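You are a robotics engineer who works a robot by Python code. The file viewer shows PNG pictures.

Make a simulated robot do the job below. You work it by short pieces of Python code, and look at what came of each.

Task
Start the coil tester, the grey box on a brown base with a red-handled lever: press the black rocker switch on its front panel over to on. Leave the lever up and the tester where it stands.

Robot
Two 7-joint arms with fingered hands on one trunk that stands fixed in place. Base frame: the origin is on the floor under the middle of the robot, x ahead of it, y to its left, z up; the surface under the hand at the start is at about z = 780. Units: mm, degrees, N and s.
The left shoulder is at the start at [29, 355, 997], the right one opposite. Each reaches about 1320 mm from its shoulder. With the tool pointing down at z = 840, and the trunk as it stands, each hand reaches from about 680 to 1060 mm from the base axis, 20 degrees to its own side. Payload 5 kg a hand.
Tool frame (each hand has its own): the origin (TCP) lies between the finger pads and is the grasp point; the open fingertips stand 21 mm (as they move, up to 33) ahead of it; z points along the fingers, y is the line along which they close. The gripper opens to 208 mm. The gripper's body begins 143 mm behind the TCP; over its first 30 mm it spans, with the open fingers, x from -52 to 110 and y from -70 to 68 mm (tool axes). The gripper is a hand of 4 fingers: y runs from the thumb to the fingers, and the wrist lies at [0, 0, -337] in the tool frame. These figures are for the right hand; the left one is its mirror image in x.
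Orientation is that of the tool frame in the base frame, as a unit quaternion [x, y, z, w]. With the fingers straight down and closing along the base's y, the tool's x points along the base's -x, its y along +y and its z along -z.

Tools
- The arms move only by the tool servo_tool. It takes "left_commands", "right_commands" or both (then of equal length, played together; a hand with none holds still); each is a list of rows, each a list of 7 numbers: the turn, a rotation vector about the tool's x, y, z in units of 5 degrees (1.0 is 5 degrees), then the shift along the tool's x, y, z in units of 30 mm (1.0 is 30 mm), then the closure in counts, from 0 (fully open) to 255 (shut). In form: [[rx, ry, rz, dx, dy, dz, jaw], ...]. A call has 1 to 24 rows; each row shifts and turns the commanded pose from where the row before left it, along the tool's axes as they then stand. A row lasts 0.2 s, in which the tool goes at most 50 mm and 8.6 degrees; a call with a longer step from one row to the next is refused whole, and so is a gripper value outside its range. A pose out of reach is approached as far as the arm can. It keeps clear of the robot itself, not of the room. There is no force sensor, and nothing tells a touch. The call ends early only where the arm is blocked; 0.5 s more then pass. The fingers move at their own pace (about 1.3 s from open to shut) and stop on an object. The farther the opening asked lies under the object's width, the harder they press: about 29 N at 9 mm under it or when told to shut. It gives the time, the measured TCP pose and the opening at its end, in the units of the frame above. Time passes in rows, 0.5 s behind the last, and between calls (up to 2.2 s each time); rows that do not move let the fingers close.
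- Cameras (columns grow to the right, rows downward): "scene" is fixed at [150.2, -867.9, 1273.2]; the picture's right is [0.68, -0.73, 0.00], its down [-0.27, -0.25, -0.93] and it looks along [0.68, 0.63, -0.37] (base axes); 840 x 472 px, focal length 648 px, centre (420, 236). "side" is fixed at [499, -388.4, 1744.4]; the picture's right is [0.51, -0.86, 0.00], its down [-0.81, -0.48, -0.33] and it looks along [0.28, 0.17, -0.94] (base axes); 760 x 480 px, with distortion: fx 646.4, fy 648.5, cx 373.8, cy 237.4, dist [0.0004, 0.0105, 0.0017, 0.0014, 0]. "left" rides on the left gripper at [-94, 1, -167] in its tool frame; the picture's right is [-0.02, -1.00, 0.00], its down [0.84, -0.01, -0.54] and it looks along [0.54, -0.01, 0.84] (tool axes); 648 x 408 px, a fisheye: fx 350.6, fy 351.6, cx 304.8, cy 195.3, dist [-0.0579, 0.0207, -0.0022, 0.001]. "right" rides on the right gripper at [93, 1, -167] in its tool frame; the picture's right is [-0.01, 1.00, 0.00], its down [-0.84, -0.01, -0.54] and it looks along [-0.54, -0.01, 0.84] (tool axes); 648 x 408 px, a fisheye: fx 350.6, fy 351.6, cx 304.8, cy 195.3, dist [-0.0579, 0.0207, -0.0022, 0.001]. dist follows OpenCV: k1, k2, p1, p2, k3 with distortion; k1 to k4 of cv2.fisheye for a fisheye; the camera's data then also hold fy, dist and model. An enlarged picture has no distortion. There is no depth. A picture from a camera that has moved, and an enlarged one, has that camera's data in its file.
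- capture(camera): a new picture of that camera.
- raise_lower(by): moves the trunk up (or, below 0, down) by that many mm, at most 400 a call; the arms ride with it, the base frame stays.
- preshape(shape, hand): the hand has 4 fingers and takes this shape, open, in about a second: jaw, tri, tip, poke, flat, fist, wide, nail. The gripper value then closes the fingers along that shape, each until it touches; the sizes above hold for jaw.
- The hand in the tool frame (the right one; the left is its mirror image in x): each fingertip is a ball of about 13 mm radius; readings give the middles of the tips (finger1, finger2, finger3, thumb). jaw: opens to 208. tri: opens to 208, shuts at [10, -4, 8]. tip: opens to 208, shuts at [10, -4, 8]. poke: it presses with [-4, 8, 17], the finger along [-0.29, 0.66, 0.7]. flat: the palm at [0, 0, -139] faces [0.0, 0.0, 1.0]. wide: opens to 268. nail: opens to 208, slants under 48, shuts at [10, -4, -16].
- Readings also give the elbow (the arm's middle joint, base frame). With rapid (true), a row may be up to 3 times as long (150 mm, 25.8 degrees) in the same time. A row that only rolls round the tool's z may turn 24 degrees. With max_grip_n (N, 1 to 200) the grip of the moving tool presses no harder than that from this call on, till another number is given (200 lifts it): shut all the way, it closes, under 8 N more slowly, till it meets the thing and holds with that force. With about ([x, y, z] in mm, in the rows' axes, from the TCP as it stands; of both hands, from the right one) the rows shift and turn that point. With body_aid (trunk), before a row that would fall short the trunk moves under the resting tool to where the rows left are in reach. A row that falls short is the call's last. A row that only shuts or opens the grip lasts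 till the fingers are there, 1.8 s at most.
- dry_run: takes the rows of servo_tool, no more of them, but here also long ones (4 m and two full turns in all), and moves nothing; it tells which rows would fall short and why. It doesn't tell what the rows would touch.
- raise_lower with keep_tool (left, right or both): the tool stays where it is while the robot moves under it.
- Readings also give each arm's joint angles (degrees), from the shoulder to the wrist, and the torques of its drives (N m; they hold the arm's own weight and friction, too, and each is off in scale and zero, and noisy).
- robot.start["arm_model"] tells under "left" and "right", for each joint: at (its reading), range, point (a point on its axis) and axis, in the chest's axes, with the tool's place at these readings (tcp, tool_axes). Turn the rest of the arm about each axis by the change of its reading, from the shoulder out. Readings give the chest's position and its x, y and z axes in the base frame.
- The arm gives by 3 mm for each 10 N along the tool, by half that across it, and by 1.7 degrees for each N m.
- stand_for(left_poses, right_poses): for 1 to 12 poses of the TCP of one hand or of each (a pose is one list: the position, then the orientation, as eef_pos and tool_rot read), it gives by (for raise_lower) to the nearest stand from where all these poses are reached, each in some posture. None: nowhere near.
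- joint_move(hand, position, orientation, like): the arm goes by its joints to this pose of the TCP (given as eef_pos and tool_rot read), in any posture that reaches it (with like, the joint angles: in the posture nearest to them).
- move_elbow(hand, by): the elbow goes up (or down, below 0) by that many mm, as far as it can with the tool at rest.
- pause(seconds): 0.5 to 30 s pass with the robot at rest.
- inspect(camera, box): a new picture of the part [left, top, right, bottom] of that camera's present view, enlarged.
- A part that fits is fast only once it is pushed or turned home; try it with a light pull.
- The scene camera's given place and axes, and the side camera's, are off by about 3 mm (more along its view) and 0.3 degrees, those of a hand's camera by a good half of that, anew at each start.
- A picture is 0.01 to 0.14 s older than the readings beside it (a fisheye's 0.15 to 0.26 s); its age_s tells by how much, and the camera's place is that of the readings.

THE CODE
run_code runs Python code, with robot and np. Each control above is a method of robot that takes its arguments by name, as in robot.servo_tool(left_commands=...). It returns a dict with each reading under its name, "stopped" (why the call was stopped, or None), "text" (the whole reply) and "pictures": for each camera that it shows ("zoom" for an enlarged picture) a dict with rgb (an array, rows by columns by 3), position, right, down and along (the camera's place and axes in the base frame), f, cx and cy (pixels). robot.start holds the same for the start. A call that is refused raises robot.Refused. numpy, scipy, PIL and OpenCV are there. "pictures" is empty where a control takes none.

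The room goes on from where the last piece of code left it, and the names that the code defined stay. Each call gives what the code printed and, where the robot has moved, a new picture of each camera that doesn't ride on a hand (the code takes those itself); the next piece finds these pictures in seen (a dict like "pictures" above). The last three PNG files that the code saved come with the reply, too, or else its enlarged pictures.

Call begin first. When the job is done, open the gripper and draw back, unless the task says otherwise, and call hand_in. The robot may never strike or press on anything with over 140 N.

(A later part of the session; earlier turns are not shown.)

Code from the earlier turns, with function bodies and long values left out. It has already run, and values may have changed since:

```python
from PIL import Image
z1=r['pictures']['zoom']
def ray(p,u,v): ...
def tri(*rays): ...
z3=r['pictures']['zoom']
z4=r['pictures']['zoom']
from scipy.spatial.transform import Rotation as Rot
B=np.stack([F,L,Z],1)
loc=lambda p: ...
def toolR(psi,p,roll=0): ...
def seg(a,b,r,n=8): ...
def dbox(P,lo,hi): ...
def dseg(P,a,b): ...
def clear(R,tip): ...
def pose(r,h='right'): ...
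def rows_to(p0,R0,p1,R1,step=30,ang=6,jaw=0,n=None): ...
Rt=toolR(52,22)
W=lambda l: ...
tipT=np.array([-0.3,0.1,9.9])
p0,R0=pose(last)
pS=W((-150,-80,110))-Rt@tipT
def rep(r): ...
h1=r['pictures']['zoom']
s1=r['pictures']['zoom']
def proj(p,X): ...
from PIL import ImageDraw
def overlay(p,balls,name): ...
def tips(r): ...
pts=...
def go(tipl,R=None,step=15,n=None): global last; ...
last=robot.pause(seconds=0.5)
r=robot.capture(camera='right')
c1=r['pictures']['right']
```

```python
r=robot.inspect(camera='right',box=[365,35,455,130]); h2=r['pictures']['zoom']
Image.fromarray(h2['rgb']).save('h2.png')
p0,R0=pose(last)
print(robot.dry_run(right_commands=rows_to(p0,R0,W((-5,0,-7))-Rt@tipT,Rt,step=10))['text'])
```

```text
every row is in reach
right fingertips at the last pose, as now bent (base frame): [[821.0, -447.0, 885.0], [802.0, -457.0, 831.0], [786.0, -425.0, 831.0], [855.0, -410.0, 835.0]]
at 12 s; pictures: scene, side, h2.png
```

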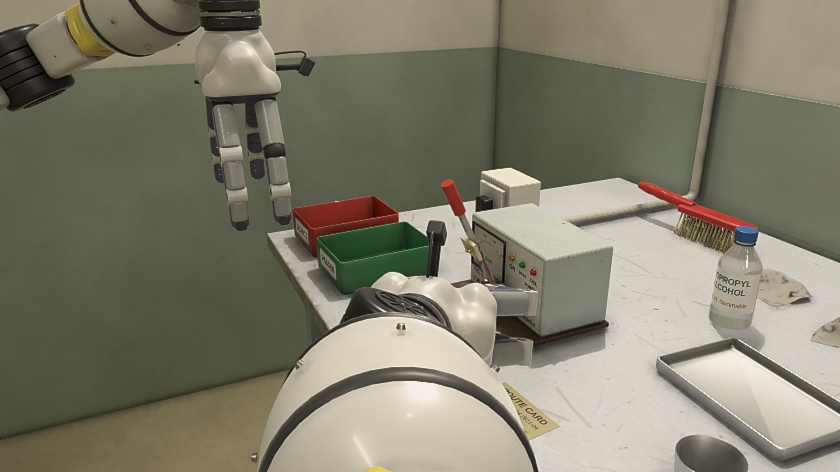

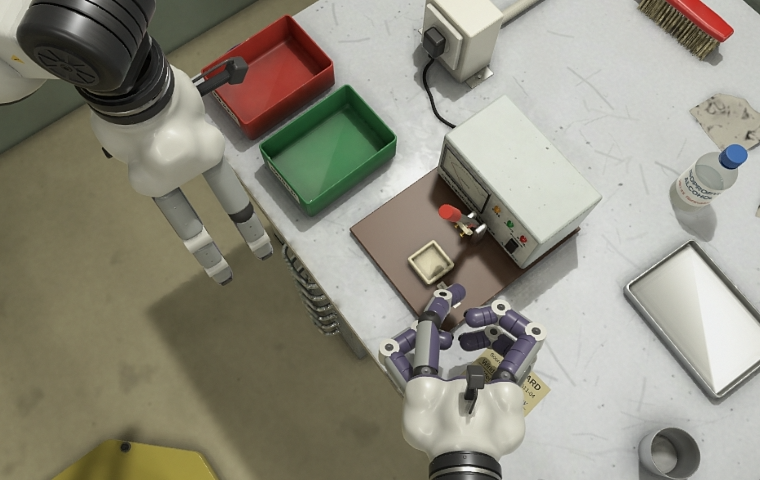

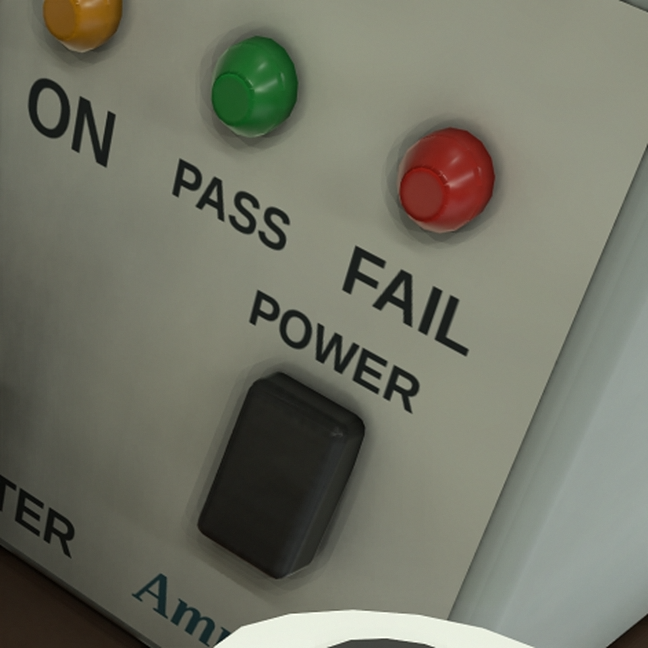

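```python
q={'TL':(253,384),'TR':(337,433),'BR':(277,577),'BL':(198,527),'TRb':(365,424)}
for n,(a,b,c) in pts.items():
    x,e=tri(ray(h2,*q[n]),ray(h1,*a),ray(z3,*b));x2,e2=tri(ray(h2,*q[n]),ray(h1,*a));print(n,loc(x),np.array(e),loc(x2),np.array(e2))
for n,a,b,c in [('P bot',(251,322),(273,359),(354,101)),('R bot',(411,412),(381,431),(487,241)),('L end',(468,352),(410,394),(521,240)),('A',(133,591),(210,551),(244,182))]:
    x,e=tri(ray(h2,*a),ray(h1,*b),ray(z3,*c));x2,e2=tri(ray(h2,*a),ray(h1,*b));print(n,loc(x),np.array(e),loc(x2),np.array(e2))
go((-38,0,-6),step=10)
last=robot.pause(seconds=0.7);rep(last)
r=robot.inspect(camera='side',box=[450,200,570,300]); s1=r['pictures']['zoom']
overlay(s1,tips(last),'s1.png')
r=robot.capture(camera='right'); c1=r['pictures']['right']
Image.fromarray(c1['rgb']).save('r.png')
```

```text
TL [0.8  8.54 8.83] [0.53 0.49 0.04] [-0.12  7.84  9.71] [0.5 0.5]
TR [-0.54 -6.59 11.28] [0.94 1.03 0.12] [ 3.11 -4.18  7.88] [0.9 0.9]
BR [ -4.06  -6.81 -11.22] [0.57 0.74 0.41] [ -0.05  -4.34 -15.32] [0.49 0.49]
BL [ -4.8    7.5  -11.69] [0.55 0.44 0.57] [ -3.5    8.12 -12.83] [0.39 0.39]
TRb [ 4.21 -7.17 10.87] [1.08 1.18 0.51] [ 9.29 -4.18  6.41] [0.95 0.95]
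P bot [ 3.63 13.21 14.94] [0.73 0.79 0.66] [ 7.65 15.82 11.56] [0.55 0.55]
R bot [  5.57 -12.33  14.52] [0.61 0.68 0.08] [  7.74 -11.    12.61] [0.59 0.59]
L end [  5.29 -16.62  25.79] [0.73 0.67 0.41] [  7.26 -15.67  24.27] [0.63 0.63]
A [  2.93  21.18 -37.84] [0.4  0.14 0.49] [  2.19  20.29 -36.75] [0.15 0.15]
stopped None tip local [-39.25   0.21  -6.16] rot err [-0.22 -0.44  0.15] tipT [-0.3, 0.1, 9.9]
 joints [-46.5, 109.0, 38.2, 121.8, -153.6, 17.5, -15.8] tq [35.63, 16.61, 25.5, -3.64, -0.89, -1.68, -0.05] elbow [189.9, -831.3, 1099.6]
stopped None tip local [-39.05   0.06  -6.53] rot err [-0.38 -0.3   0.14] tipT [-0.3, 0.1, 9.9]
 joints [-46.6, 109.0, 38.4, 121.9, -153.7, 17.7, -15.7] tq [36.19, 17.7, 25.61, -2.47, -0.64, -1.59, -0.11] elbow [191.6, -827.2, 1097.0]
at 15 s; pictures: scene, side, s1.png, r.png
```

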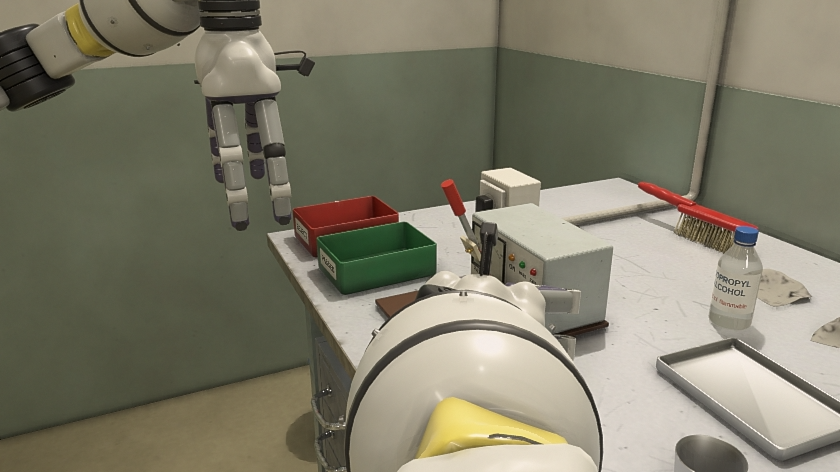

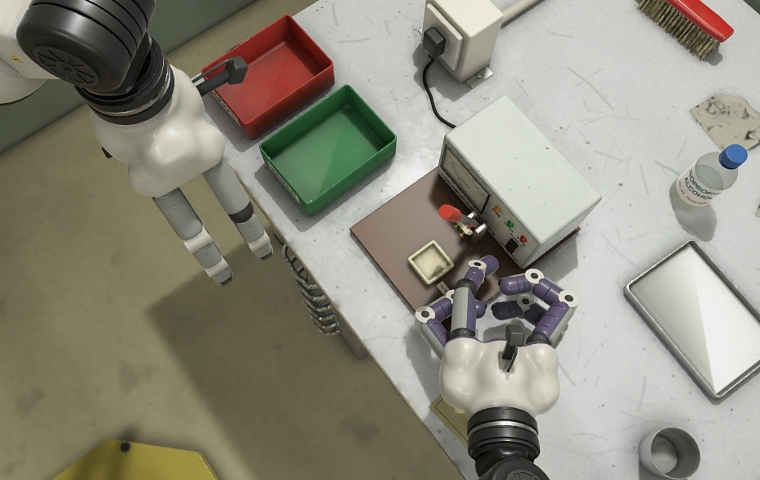

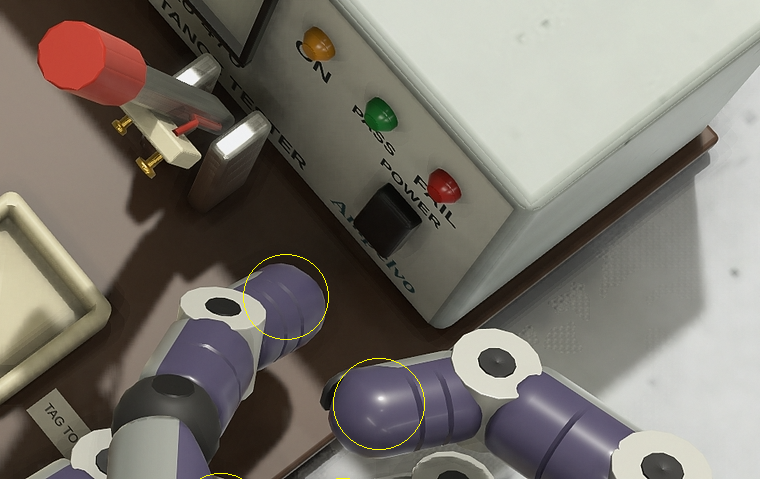

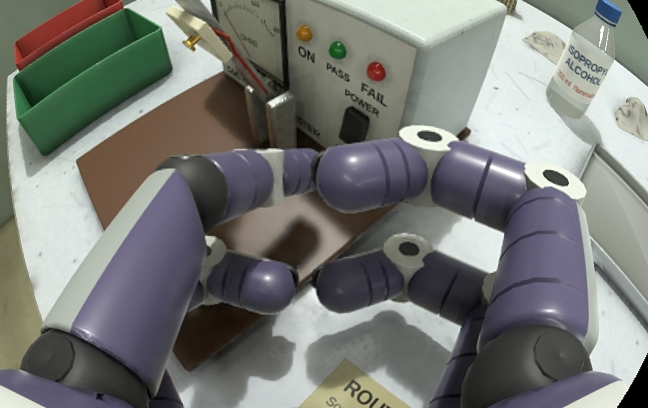

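```python
r=robot.inspect(camera='right',box=[230,80,440,330]); h3=r['pictures']['zoom']
overlay(h3,tips(last),'h3.png')
r=robot.inspect(camera='right',box=[310,55,400,150]); h4=r['pictures']['zoom']
Image.fromarray(h4['rgb']).save('h4.png')
r=robot.inspect(camera='side',box=[470,230,540,300]); s2=r['pictures']['zoom']
overlay(s2,tips(last),'s2.png')
```

```text
at 15 s; pictures: h3.png, h4.png, s2.png
```

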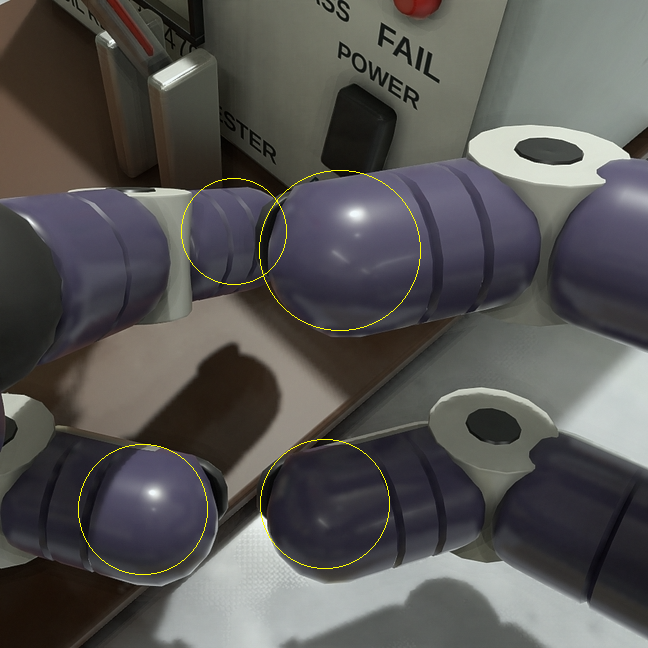

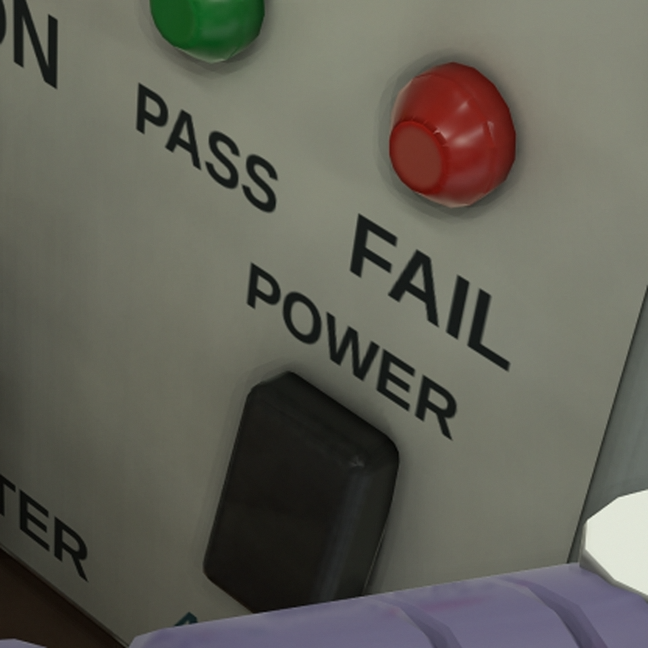

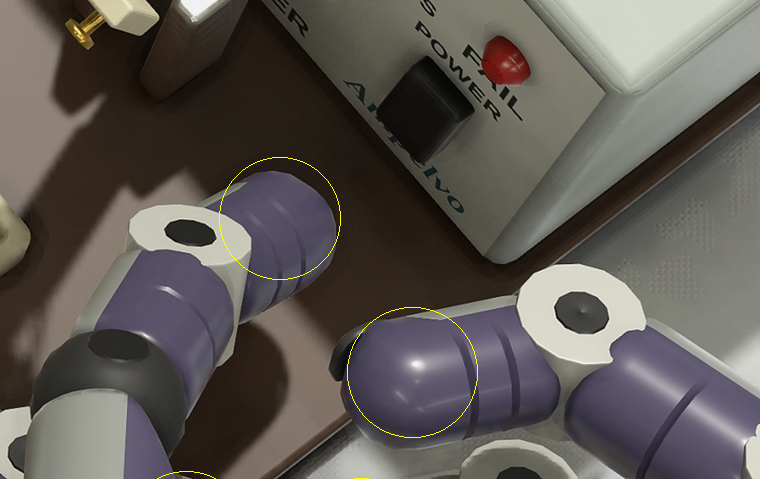

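```python
def corr(p,dr,dd):
    p=dict(p);p['position']=p['position']-dr*p['right']-dd*p['down'];return p
H1,H2,H4=[corr(h,1.0,2.1) for h in(h1,h2,h4)];Z3=corr(z3,-1.0,2.5)
q4={'TL':(250,388),'TR':(357,461),'BL':(204,572),'TRb':(399,452)}
for n,(a,b,c) in pts.items():
    rs=[ray(H2,*q[n]),ray(H1,*a),ray(Z3,*b)]+([ray(H4,*q4[n])] if n in q4 else [])
    x,e=tri(*rs);print(n,loc(x),np.array(e))
for n,a,b,c,d in [('P bot',(251,322),(273,359),(354,101),(248,305)),('R bot',(411,412),(381,431),(487,241),(451,438)),('L end',(468,352),(410,394),(521,240),(508,370))]:
    x,e=tri(ray(H2,*a),ray(H1,*b),ray(Z3,*c),ray(H4,*d));print(n,loc(x),np.array(e))
```

```text
TL [ 2.25 10.64  9.93] [0.74 1.06 0.94 0.96]
TR [ 1.22 -4.48 12.  ] [1.26 1.16 0.84 0.95]
BR [ -2.45  -4.6  -10.95] [0.65 0.67 0.66]
BL [ -3.11   9.67 -11.03] [0.65 0.61 0.4  0.86]
TRb [ 6.12 -5.08 11.27] [1.12 1.22 0.39 0.85]
P bot [ 5.21 15.28 15.87] [0.94 0.64 0.33 0.91]
R bot [  7.3  -10.22  15.3 ] [0.98 0.91 0.85 0.89]
L end [  7.08 -14.56  26.48] [0.82 0.87 0.42 0.85]
at 15 s; pictures: none, as the robot has not moved
```

```python
go((-21,2.8,-7.5),step=5)
last=robot.pause(seconds=0.7);rep(last)
r=robot.inspect(camera='side',box=[475,200,555,280]); s2=r['pictures']['zoom']
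Image.fromarray(s2['rgb']).save('s2.png')
r=robot.capture(camera='right'); c1=r['pictures']['right']
Image.fromarray(c1['rgb']).save('r.png')
```

```text
stopped None tip local [-20.26   2.77  -9.27] rot err [0.25 0.08 0.1 ] tipT [-0.3, 0.1, 9.9]
 joints [-48.7, 110.2, 39.7, 118.9, -154.5, 15.2, -15.0] tq [39.09, 16.03, 25.97, -3.71, -0.64, -1.59, -0.1] elbow [204.5, -824.3, 1099.0]
stopped None tip local [-20.73   2.64  -8.85] rot err [0.09 0.23 0.1 ] tipT [-0.3, 0.1, 9.9]
 joints [-48.9, 110.1, 39.9, 119.1, -154.6, 15.4, -14.9] tq [38.36, 15.7, 25.36, -2.04, -0.55, -1.45, -0.09] elbow [201.6, -824.5, 1097.7]
at 17 s; pictures: scene, side, s2.png, r.png
```

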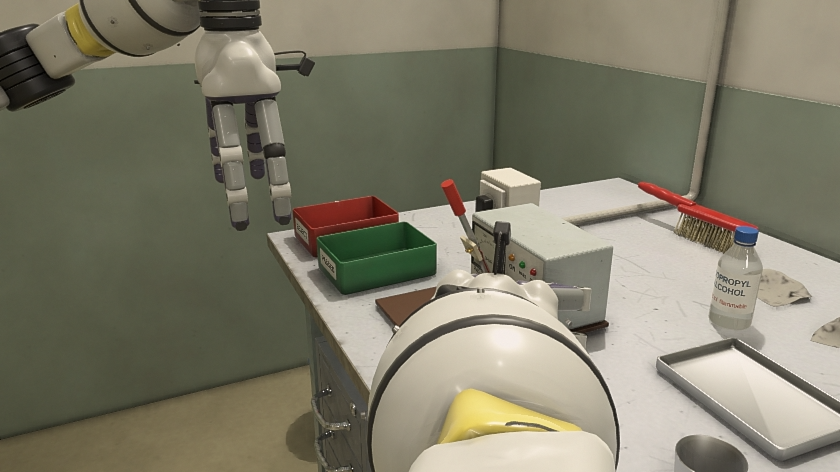

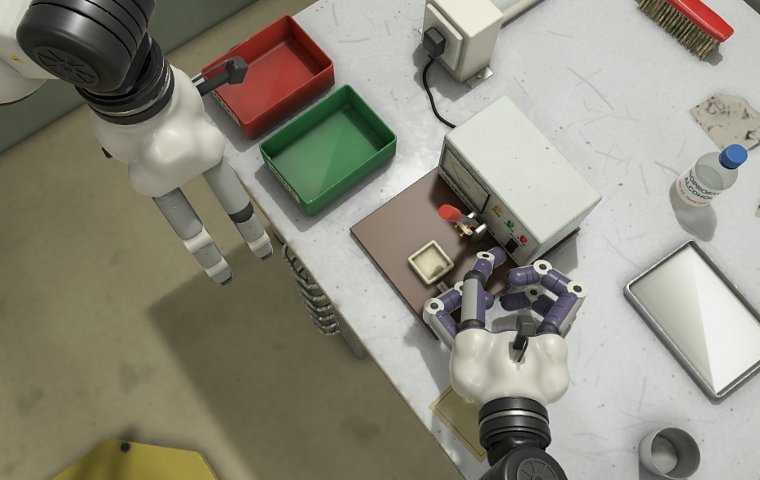

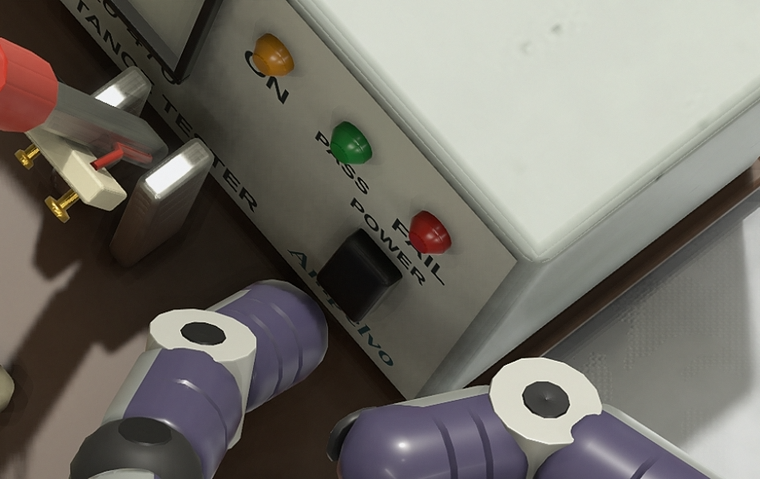

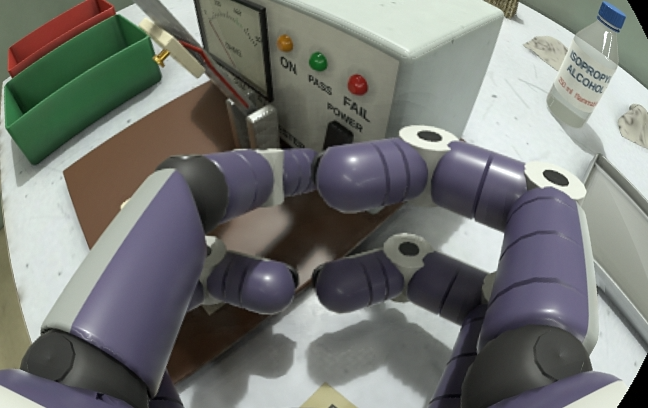

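```python
def nudge(dl,n=4):
    global last
    p0,R0=pose(last)
    last=robot.servo_tool(right_commands=rows_to(p0,R0,p0+B@np.array(dl,float),R0,n=n)+[[0]*7])
    rep(last)
def look():
    r=robot.inspect(camera='side',box=[475,200,555,280]); Image.fromarray(r['pictures']['zoom']['rgb']).save('s2.png')
    r=robot.inspect(camera='right',box=[230,10,420,200]); Image.fromarray(r['pictures']['zoom']['rgb']).save('h.png')
nudge((2.5,0,1.3),2)
nudge((6,0,0),6)
look()
```

```text
stopped None tip local [-18.13   2.74  -6.15] rot err [0.09 0.23 0.1 ] tipT [-0.3, 0.1, 9.9]
 joints [-48.5, 110.3, 39.6, 118.7, -154.2, 15.1, -15.1] tq [37.95, 15.69, 25.62, -2.34, -0.6, -1.38, -0.01] elbow [201.9, -824.5, 1100.0]
stopped None tip local [-12.58   2.68  -5.25] rot err [0.09 0.23 0.1 ] tipT [-0.3, 0.1, 9.9]
 joints [-48.5, 110.7, 39.5, 117.8, -153.9, 14.4, -15.2] tq [39.91, 16.68, 25.29, -4.51, -0.58, -1.07, -0.19] elbow [201.6, -826.0, 1101.0]
at 19 s; pictures: scene, side, s2.png, h.png
```

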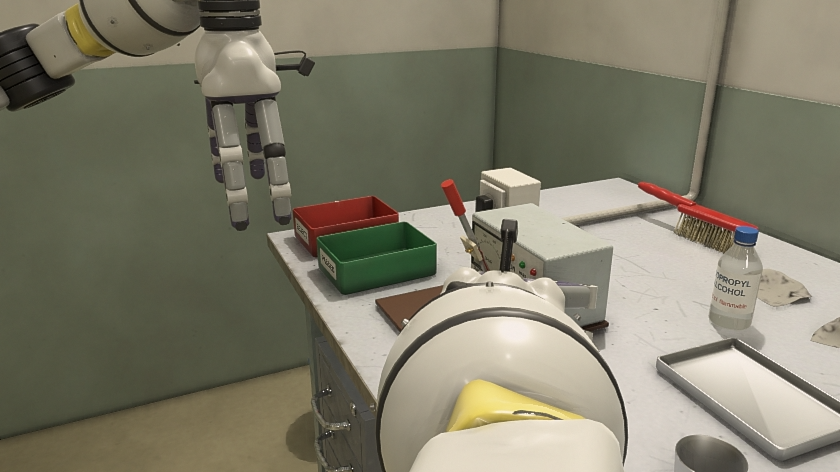

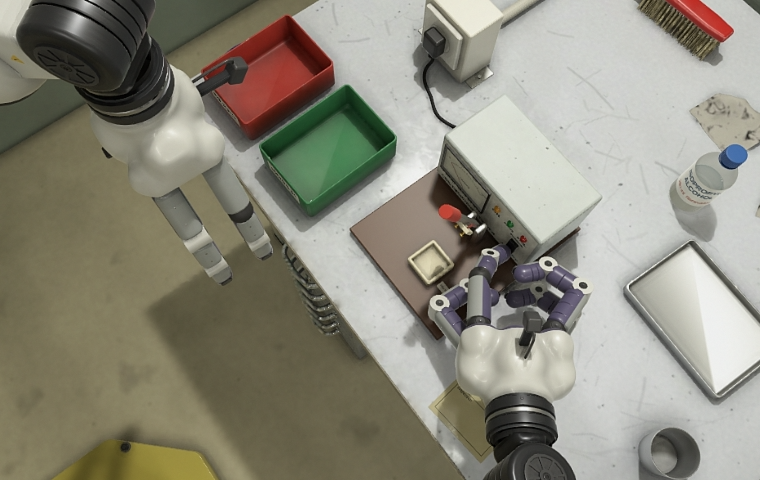

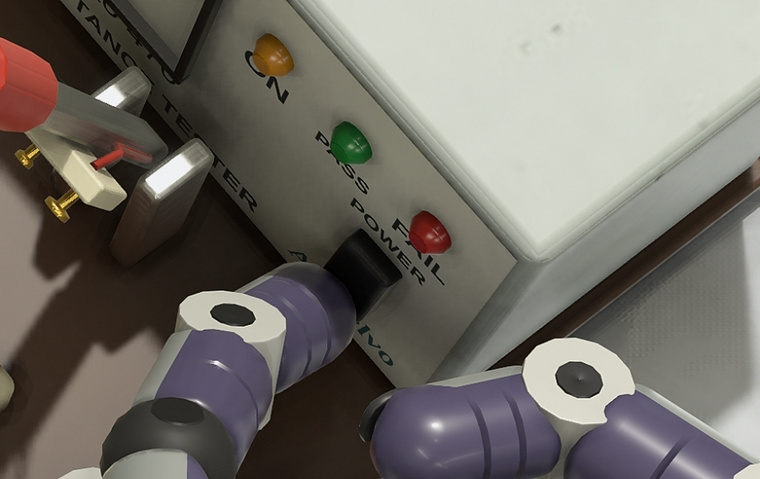

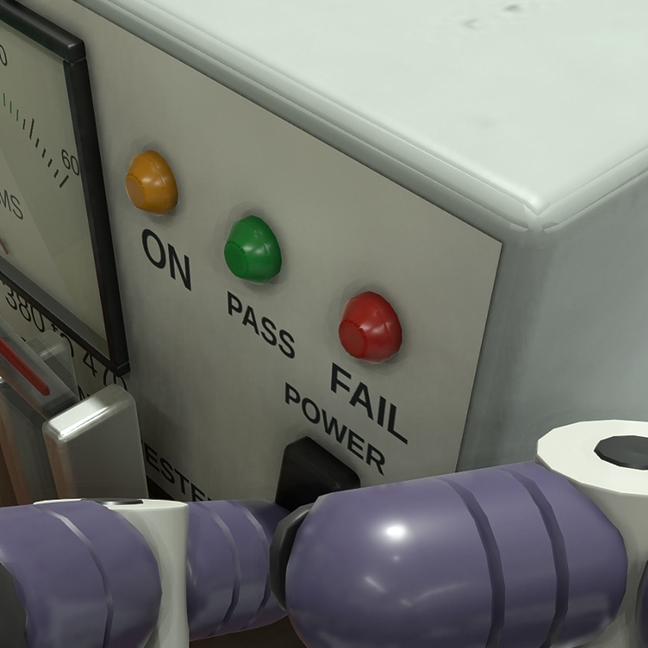

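```python
nudge((-3,0,-3),3)
nudge((5.5,0,0),6)
look()
```

```text
stopped None tip local [-15.83   1.83  -9.05] rot err [0.09 0.23 0.1 ] tipT [-0.3, 0.1, 9.9]
 joints [-49.5, 110.3, 40.3, 118.2, -154.7, 14.9, -14.9] tq [38.3, 17.54, 25.72, -2.08, -0.56, -1.62, -0.02] elbow [204.2, -824.8, 1099.1]
stopped None tip local [-12.36   1.79  -7.78] rot err [0.09 0.23 0.1 ] tipT [-0.4, -0.7, 9.2]
 joints [-49.4, 110.6, 40.1, 117.6, -154.4, 14.3, -15.0] tq [39.82, 16.58, 26.38, -3.37, -0.68, -1.24, 0.02] elbow [205.3, -826.4, 1099.9]
at 22 s; pictures: scene, side, s2.png, h.png
```

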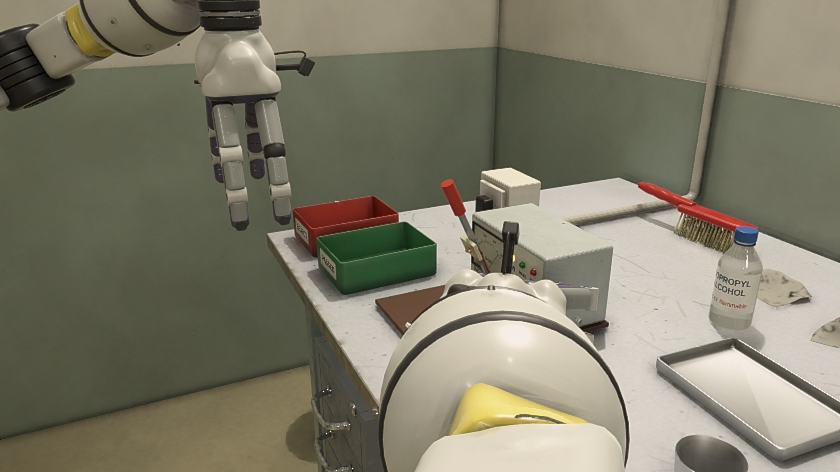

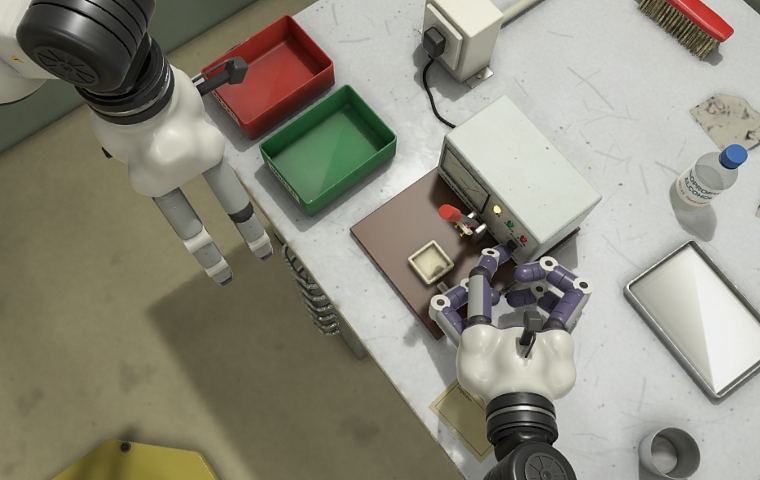

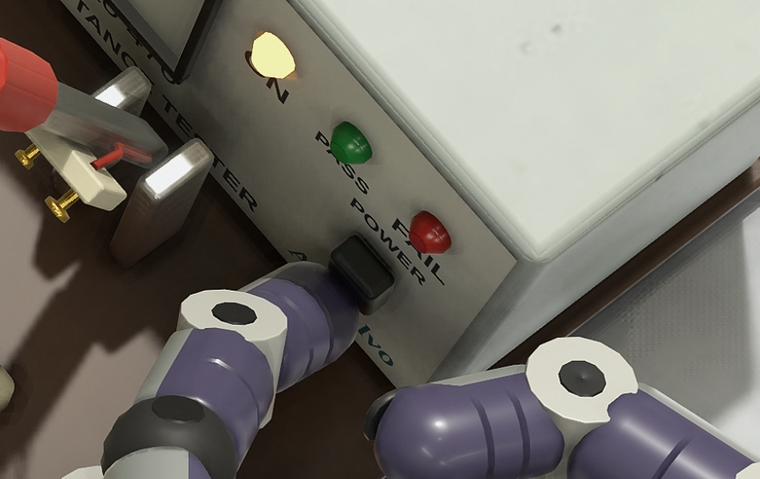

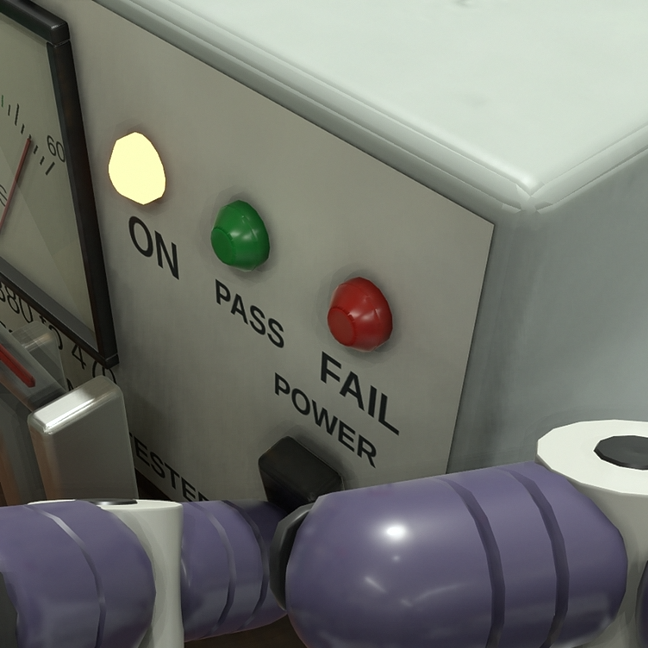

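```python
nudge((-28,0,0),5)
go((-110,-10,10),step=15)
go((-190,-110,150),step=25)
look()
```

```text
stopped None tip local [-36.78   1.37  -8.8 ] rot err [0.1  0.07 0.13] tipT [-0.3, 0.3, 9.7]
 joints [-48.8, 108.8, 40.4, 121.5, -155.0, 17.4, -15.2] tq [36.61, 16.56, 25.29, -2.24, -0.9, -1.53, -0.02] elbow [188.9, -830.8, 1090.9]
stopped None tip local [-110.66  -11.7     8.81] rot err [-0.08  0.16  0.15] tipT [-0.3, 0.3, 9.7]
 joints [-40.3, 102.9, 35.6, 131.7, -150.3, 23.9, -20.8] tq [30.41, 19.84, 23.22, -0.54, -1.1, -1.98, -0.2] elbow [143.8, -843.9, 1076.1]
stopped None tip local [-191.76 -107.62  151.27] rot err [ 0.29 -0.13 -0.71] tipT [-0.3, 0.3, 9.7]
 joints [-10.6, 79.0, 38.8, 138.9, -100.8, 50.8, -67.5] tq [18.19, 30.93, 18.94, -4.23, -0.83, -4.81, -0.11] elbow [39.7, -860.4, 917.7]
at 27 s; pictures: scene, side, s2.png, h.png
```

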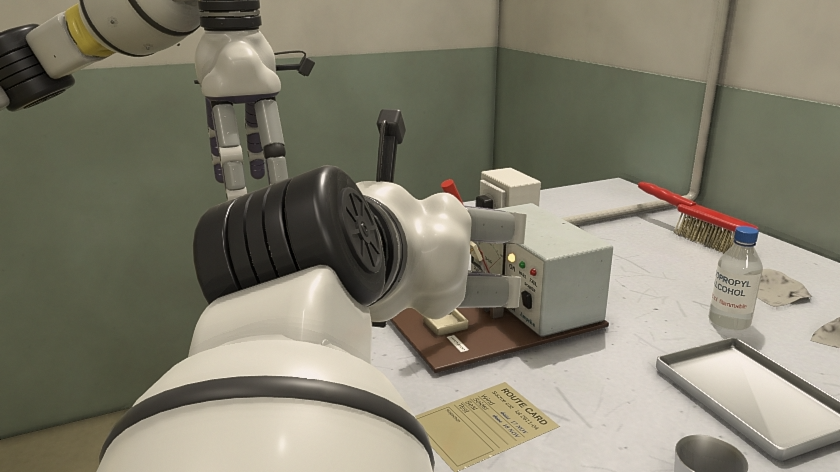

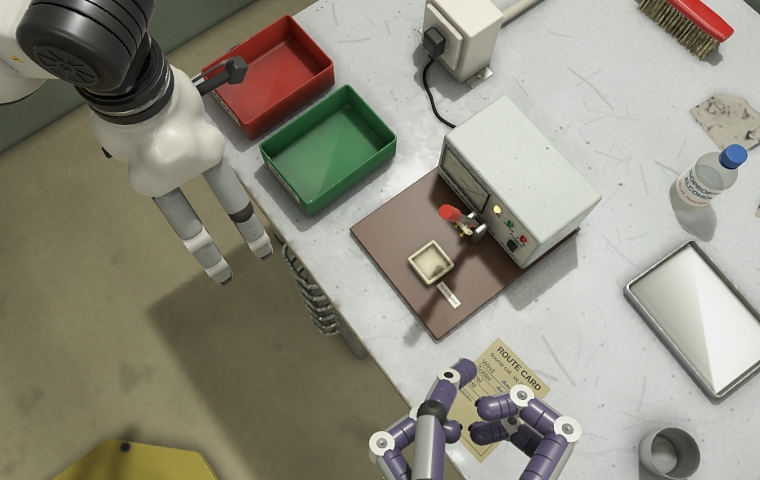

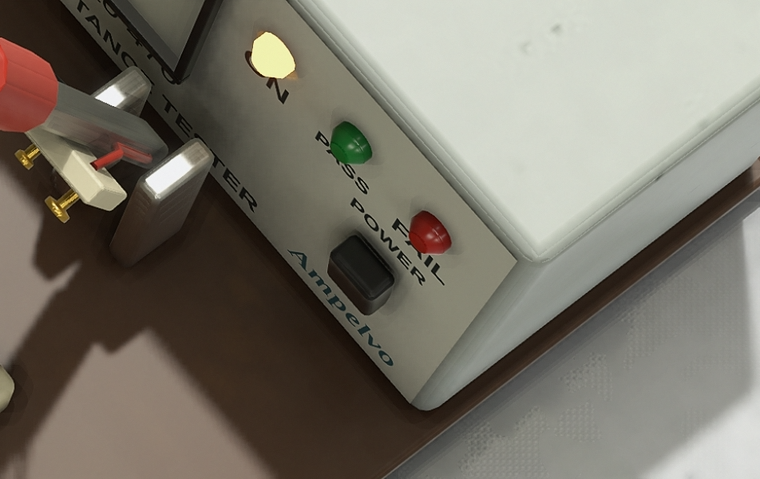

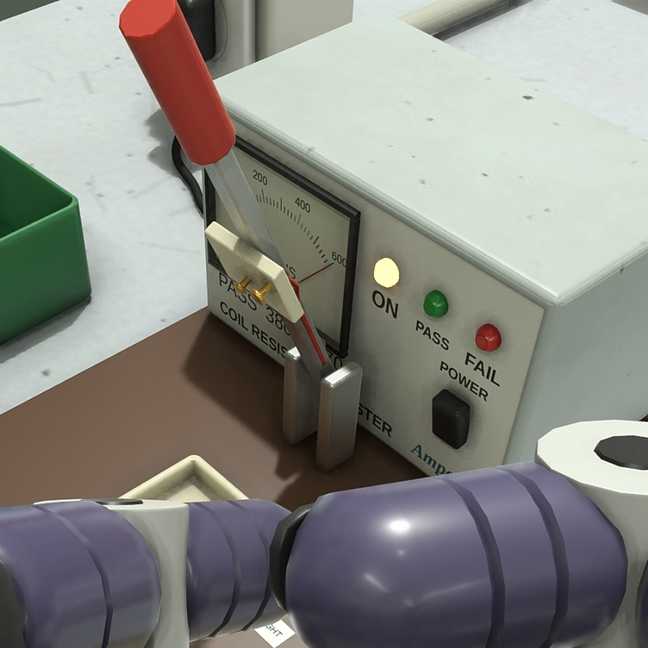

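```python
robot.preshape(shape='jaw',hand='right')
last=robot.pause(seconds=3)
print(last['right_gripper_width'],last['right_eef_pos'])
r=robot.inspect(camera='side',box=[430,170,570,290]); zf=r['pictures']['zoom']
Image.fromarray(np.hstack([z1['rgb'],zf['rgb']])).save('cmp.png')
```

```text
207.9 [633.9, -432.6, 995.8]
at 31 s; pictures: scene, side, cmp.png
```

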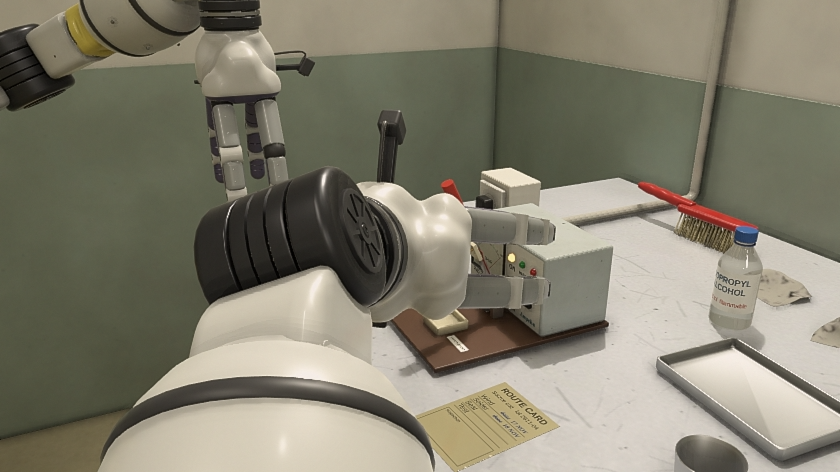

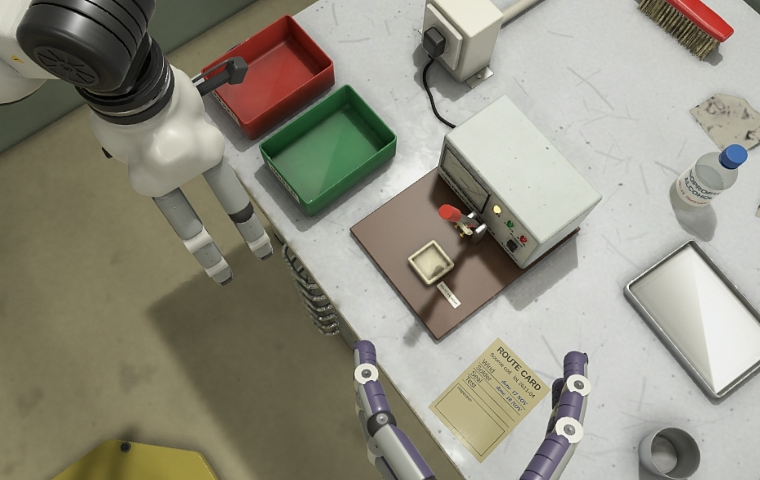

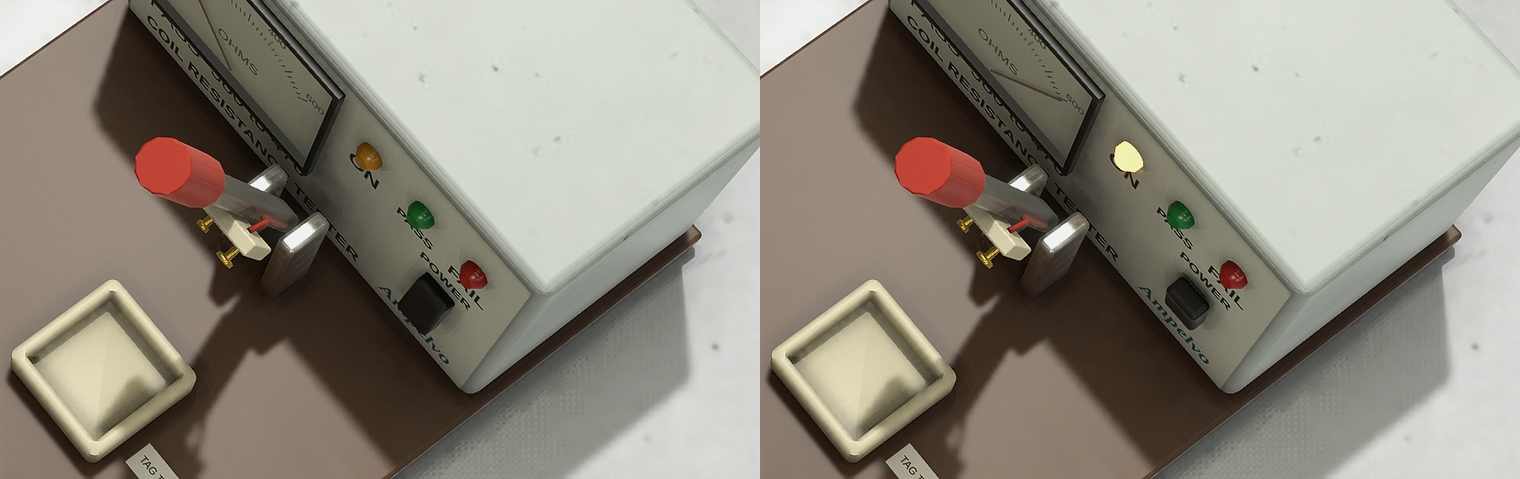

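Request:
hand_in()

```text
Handed in.
```

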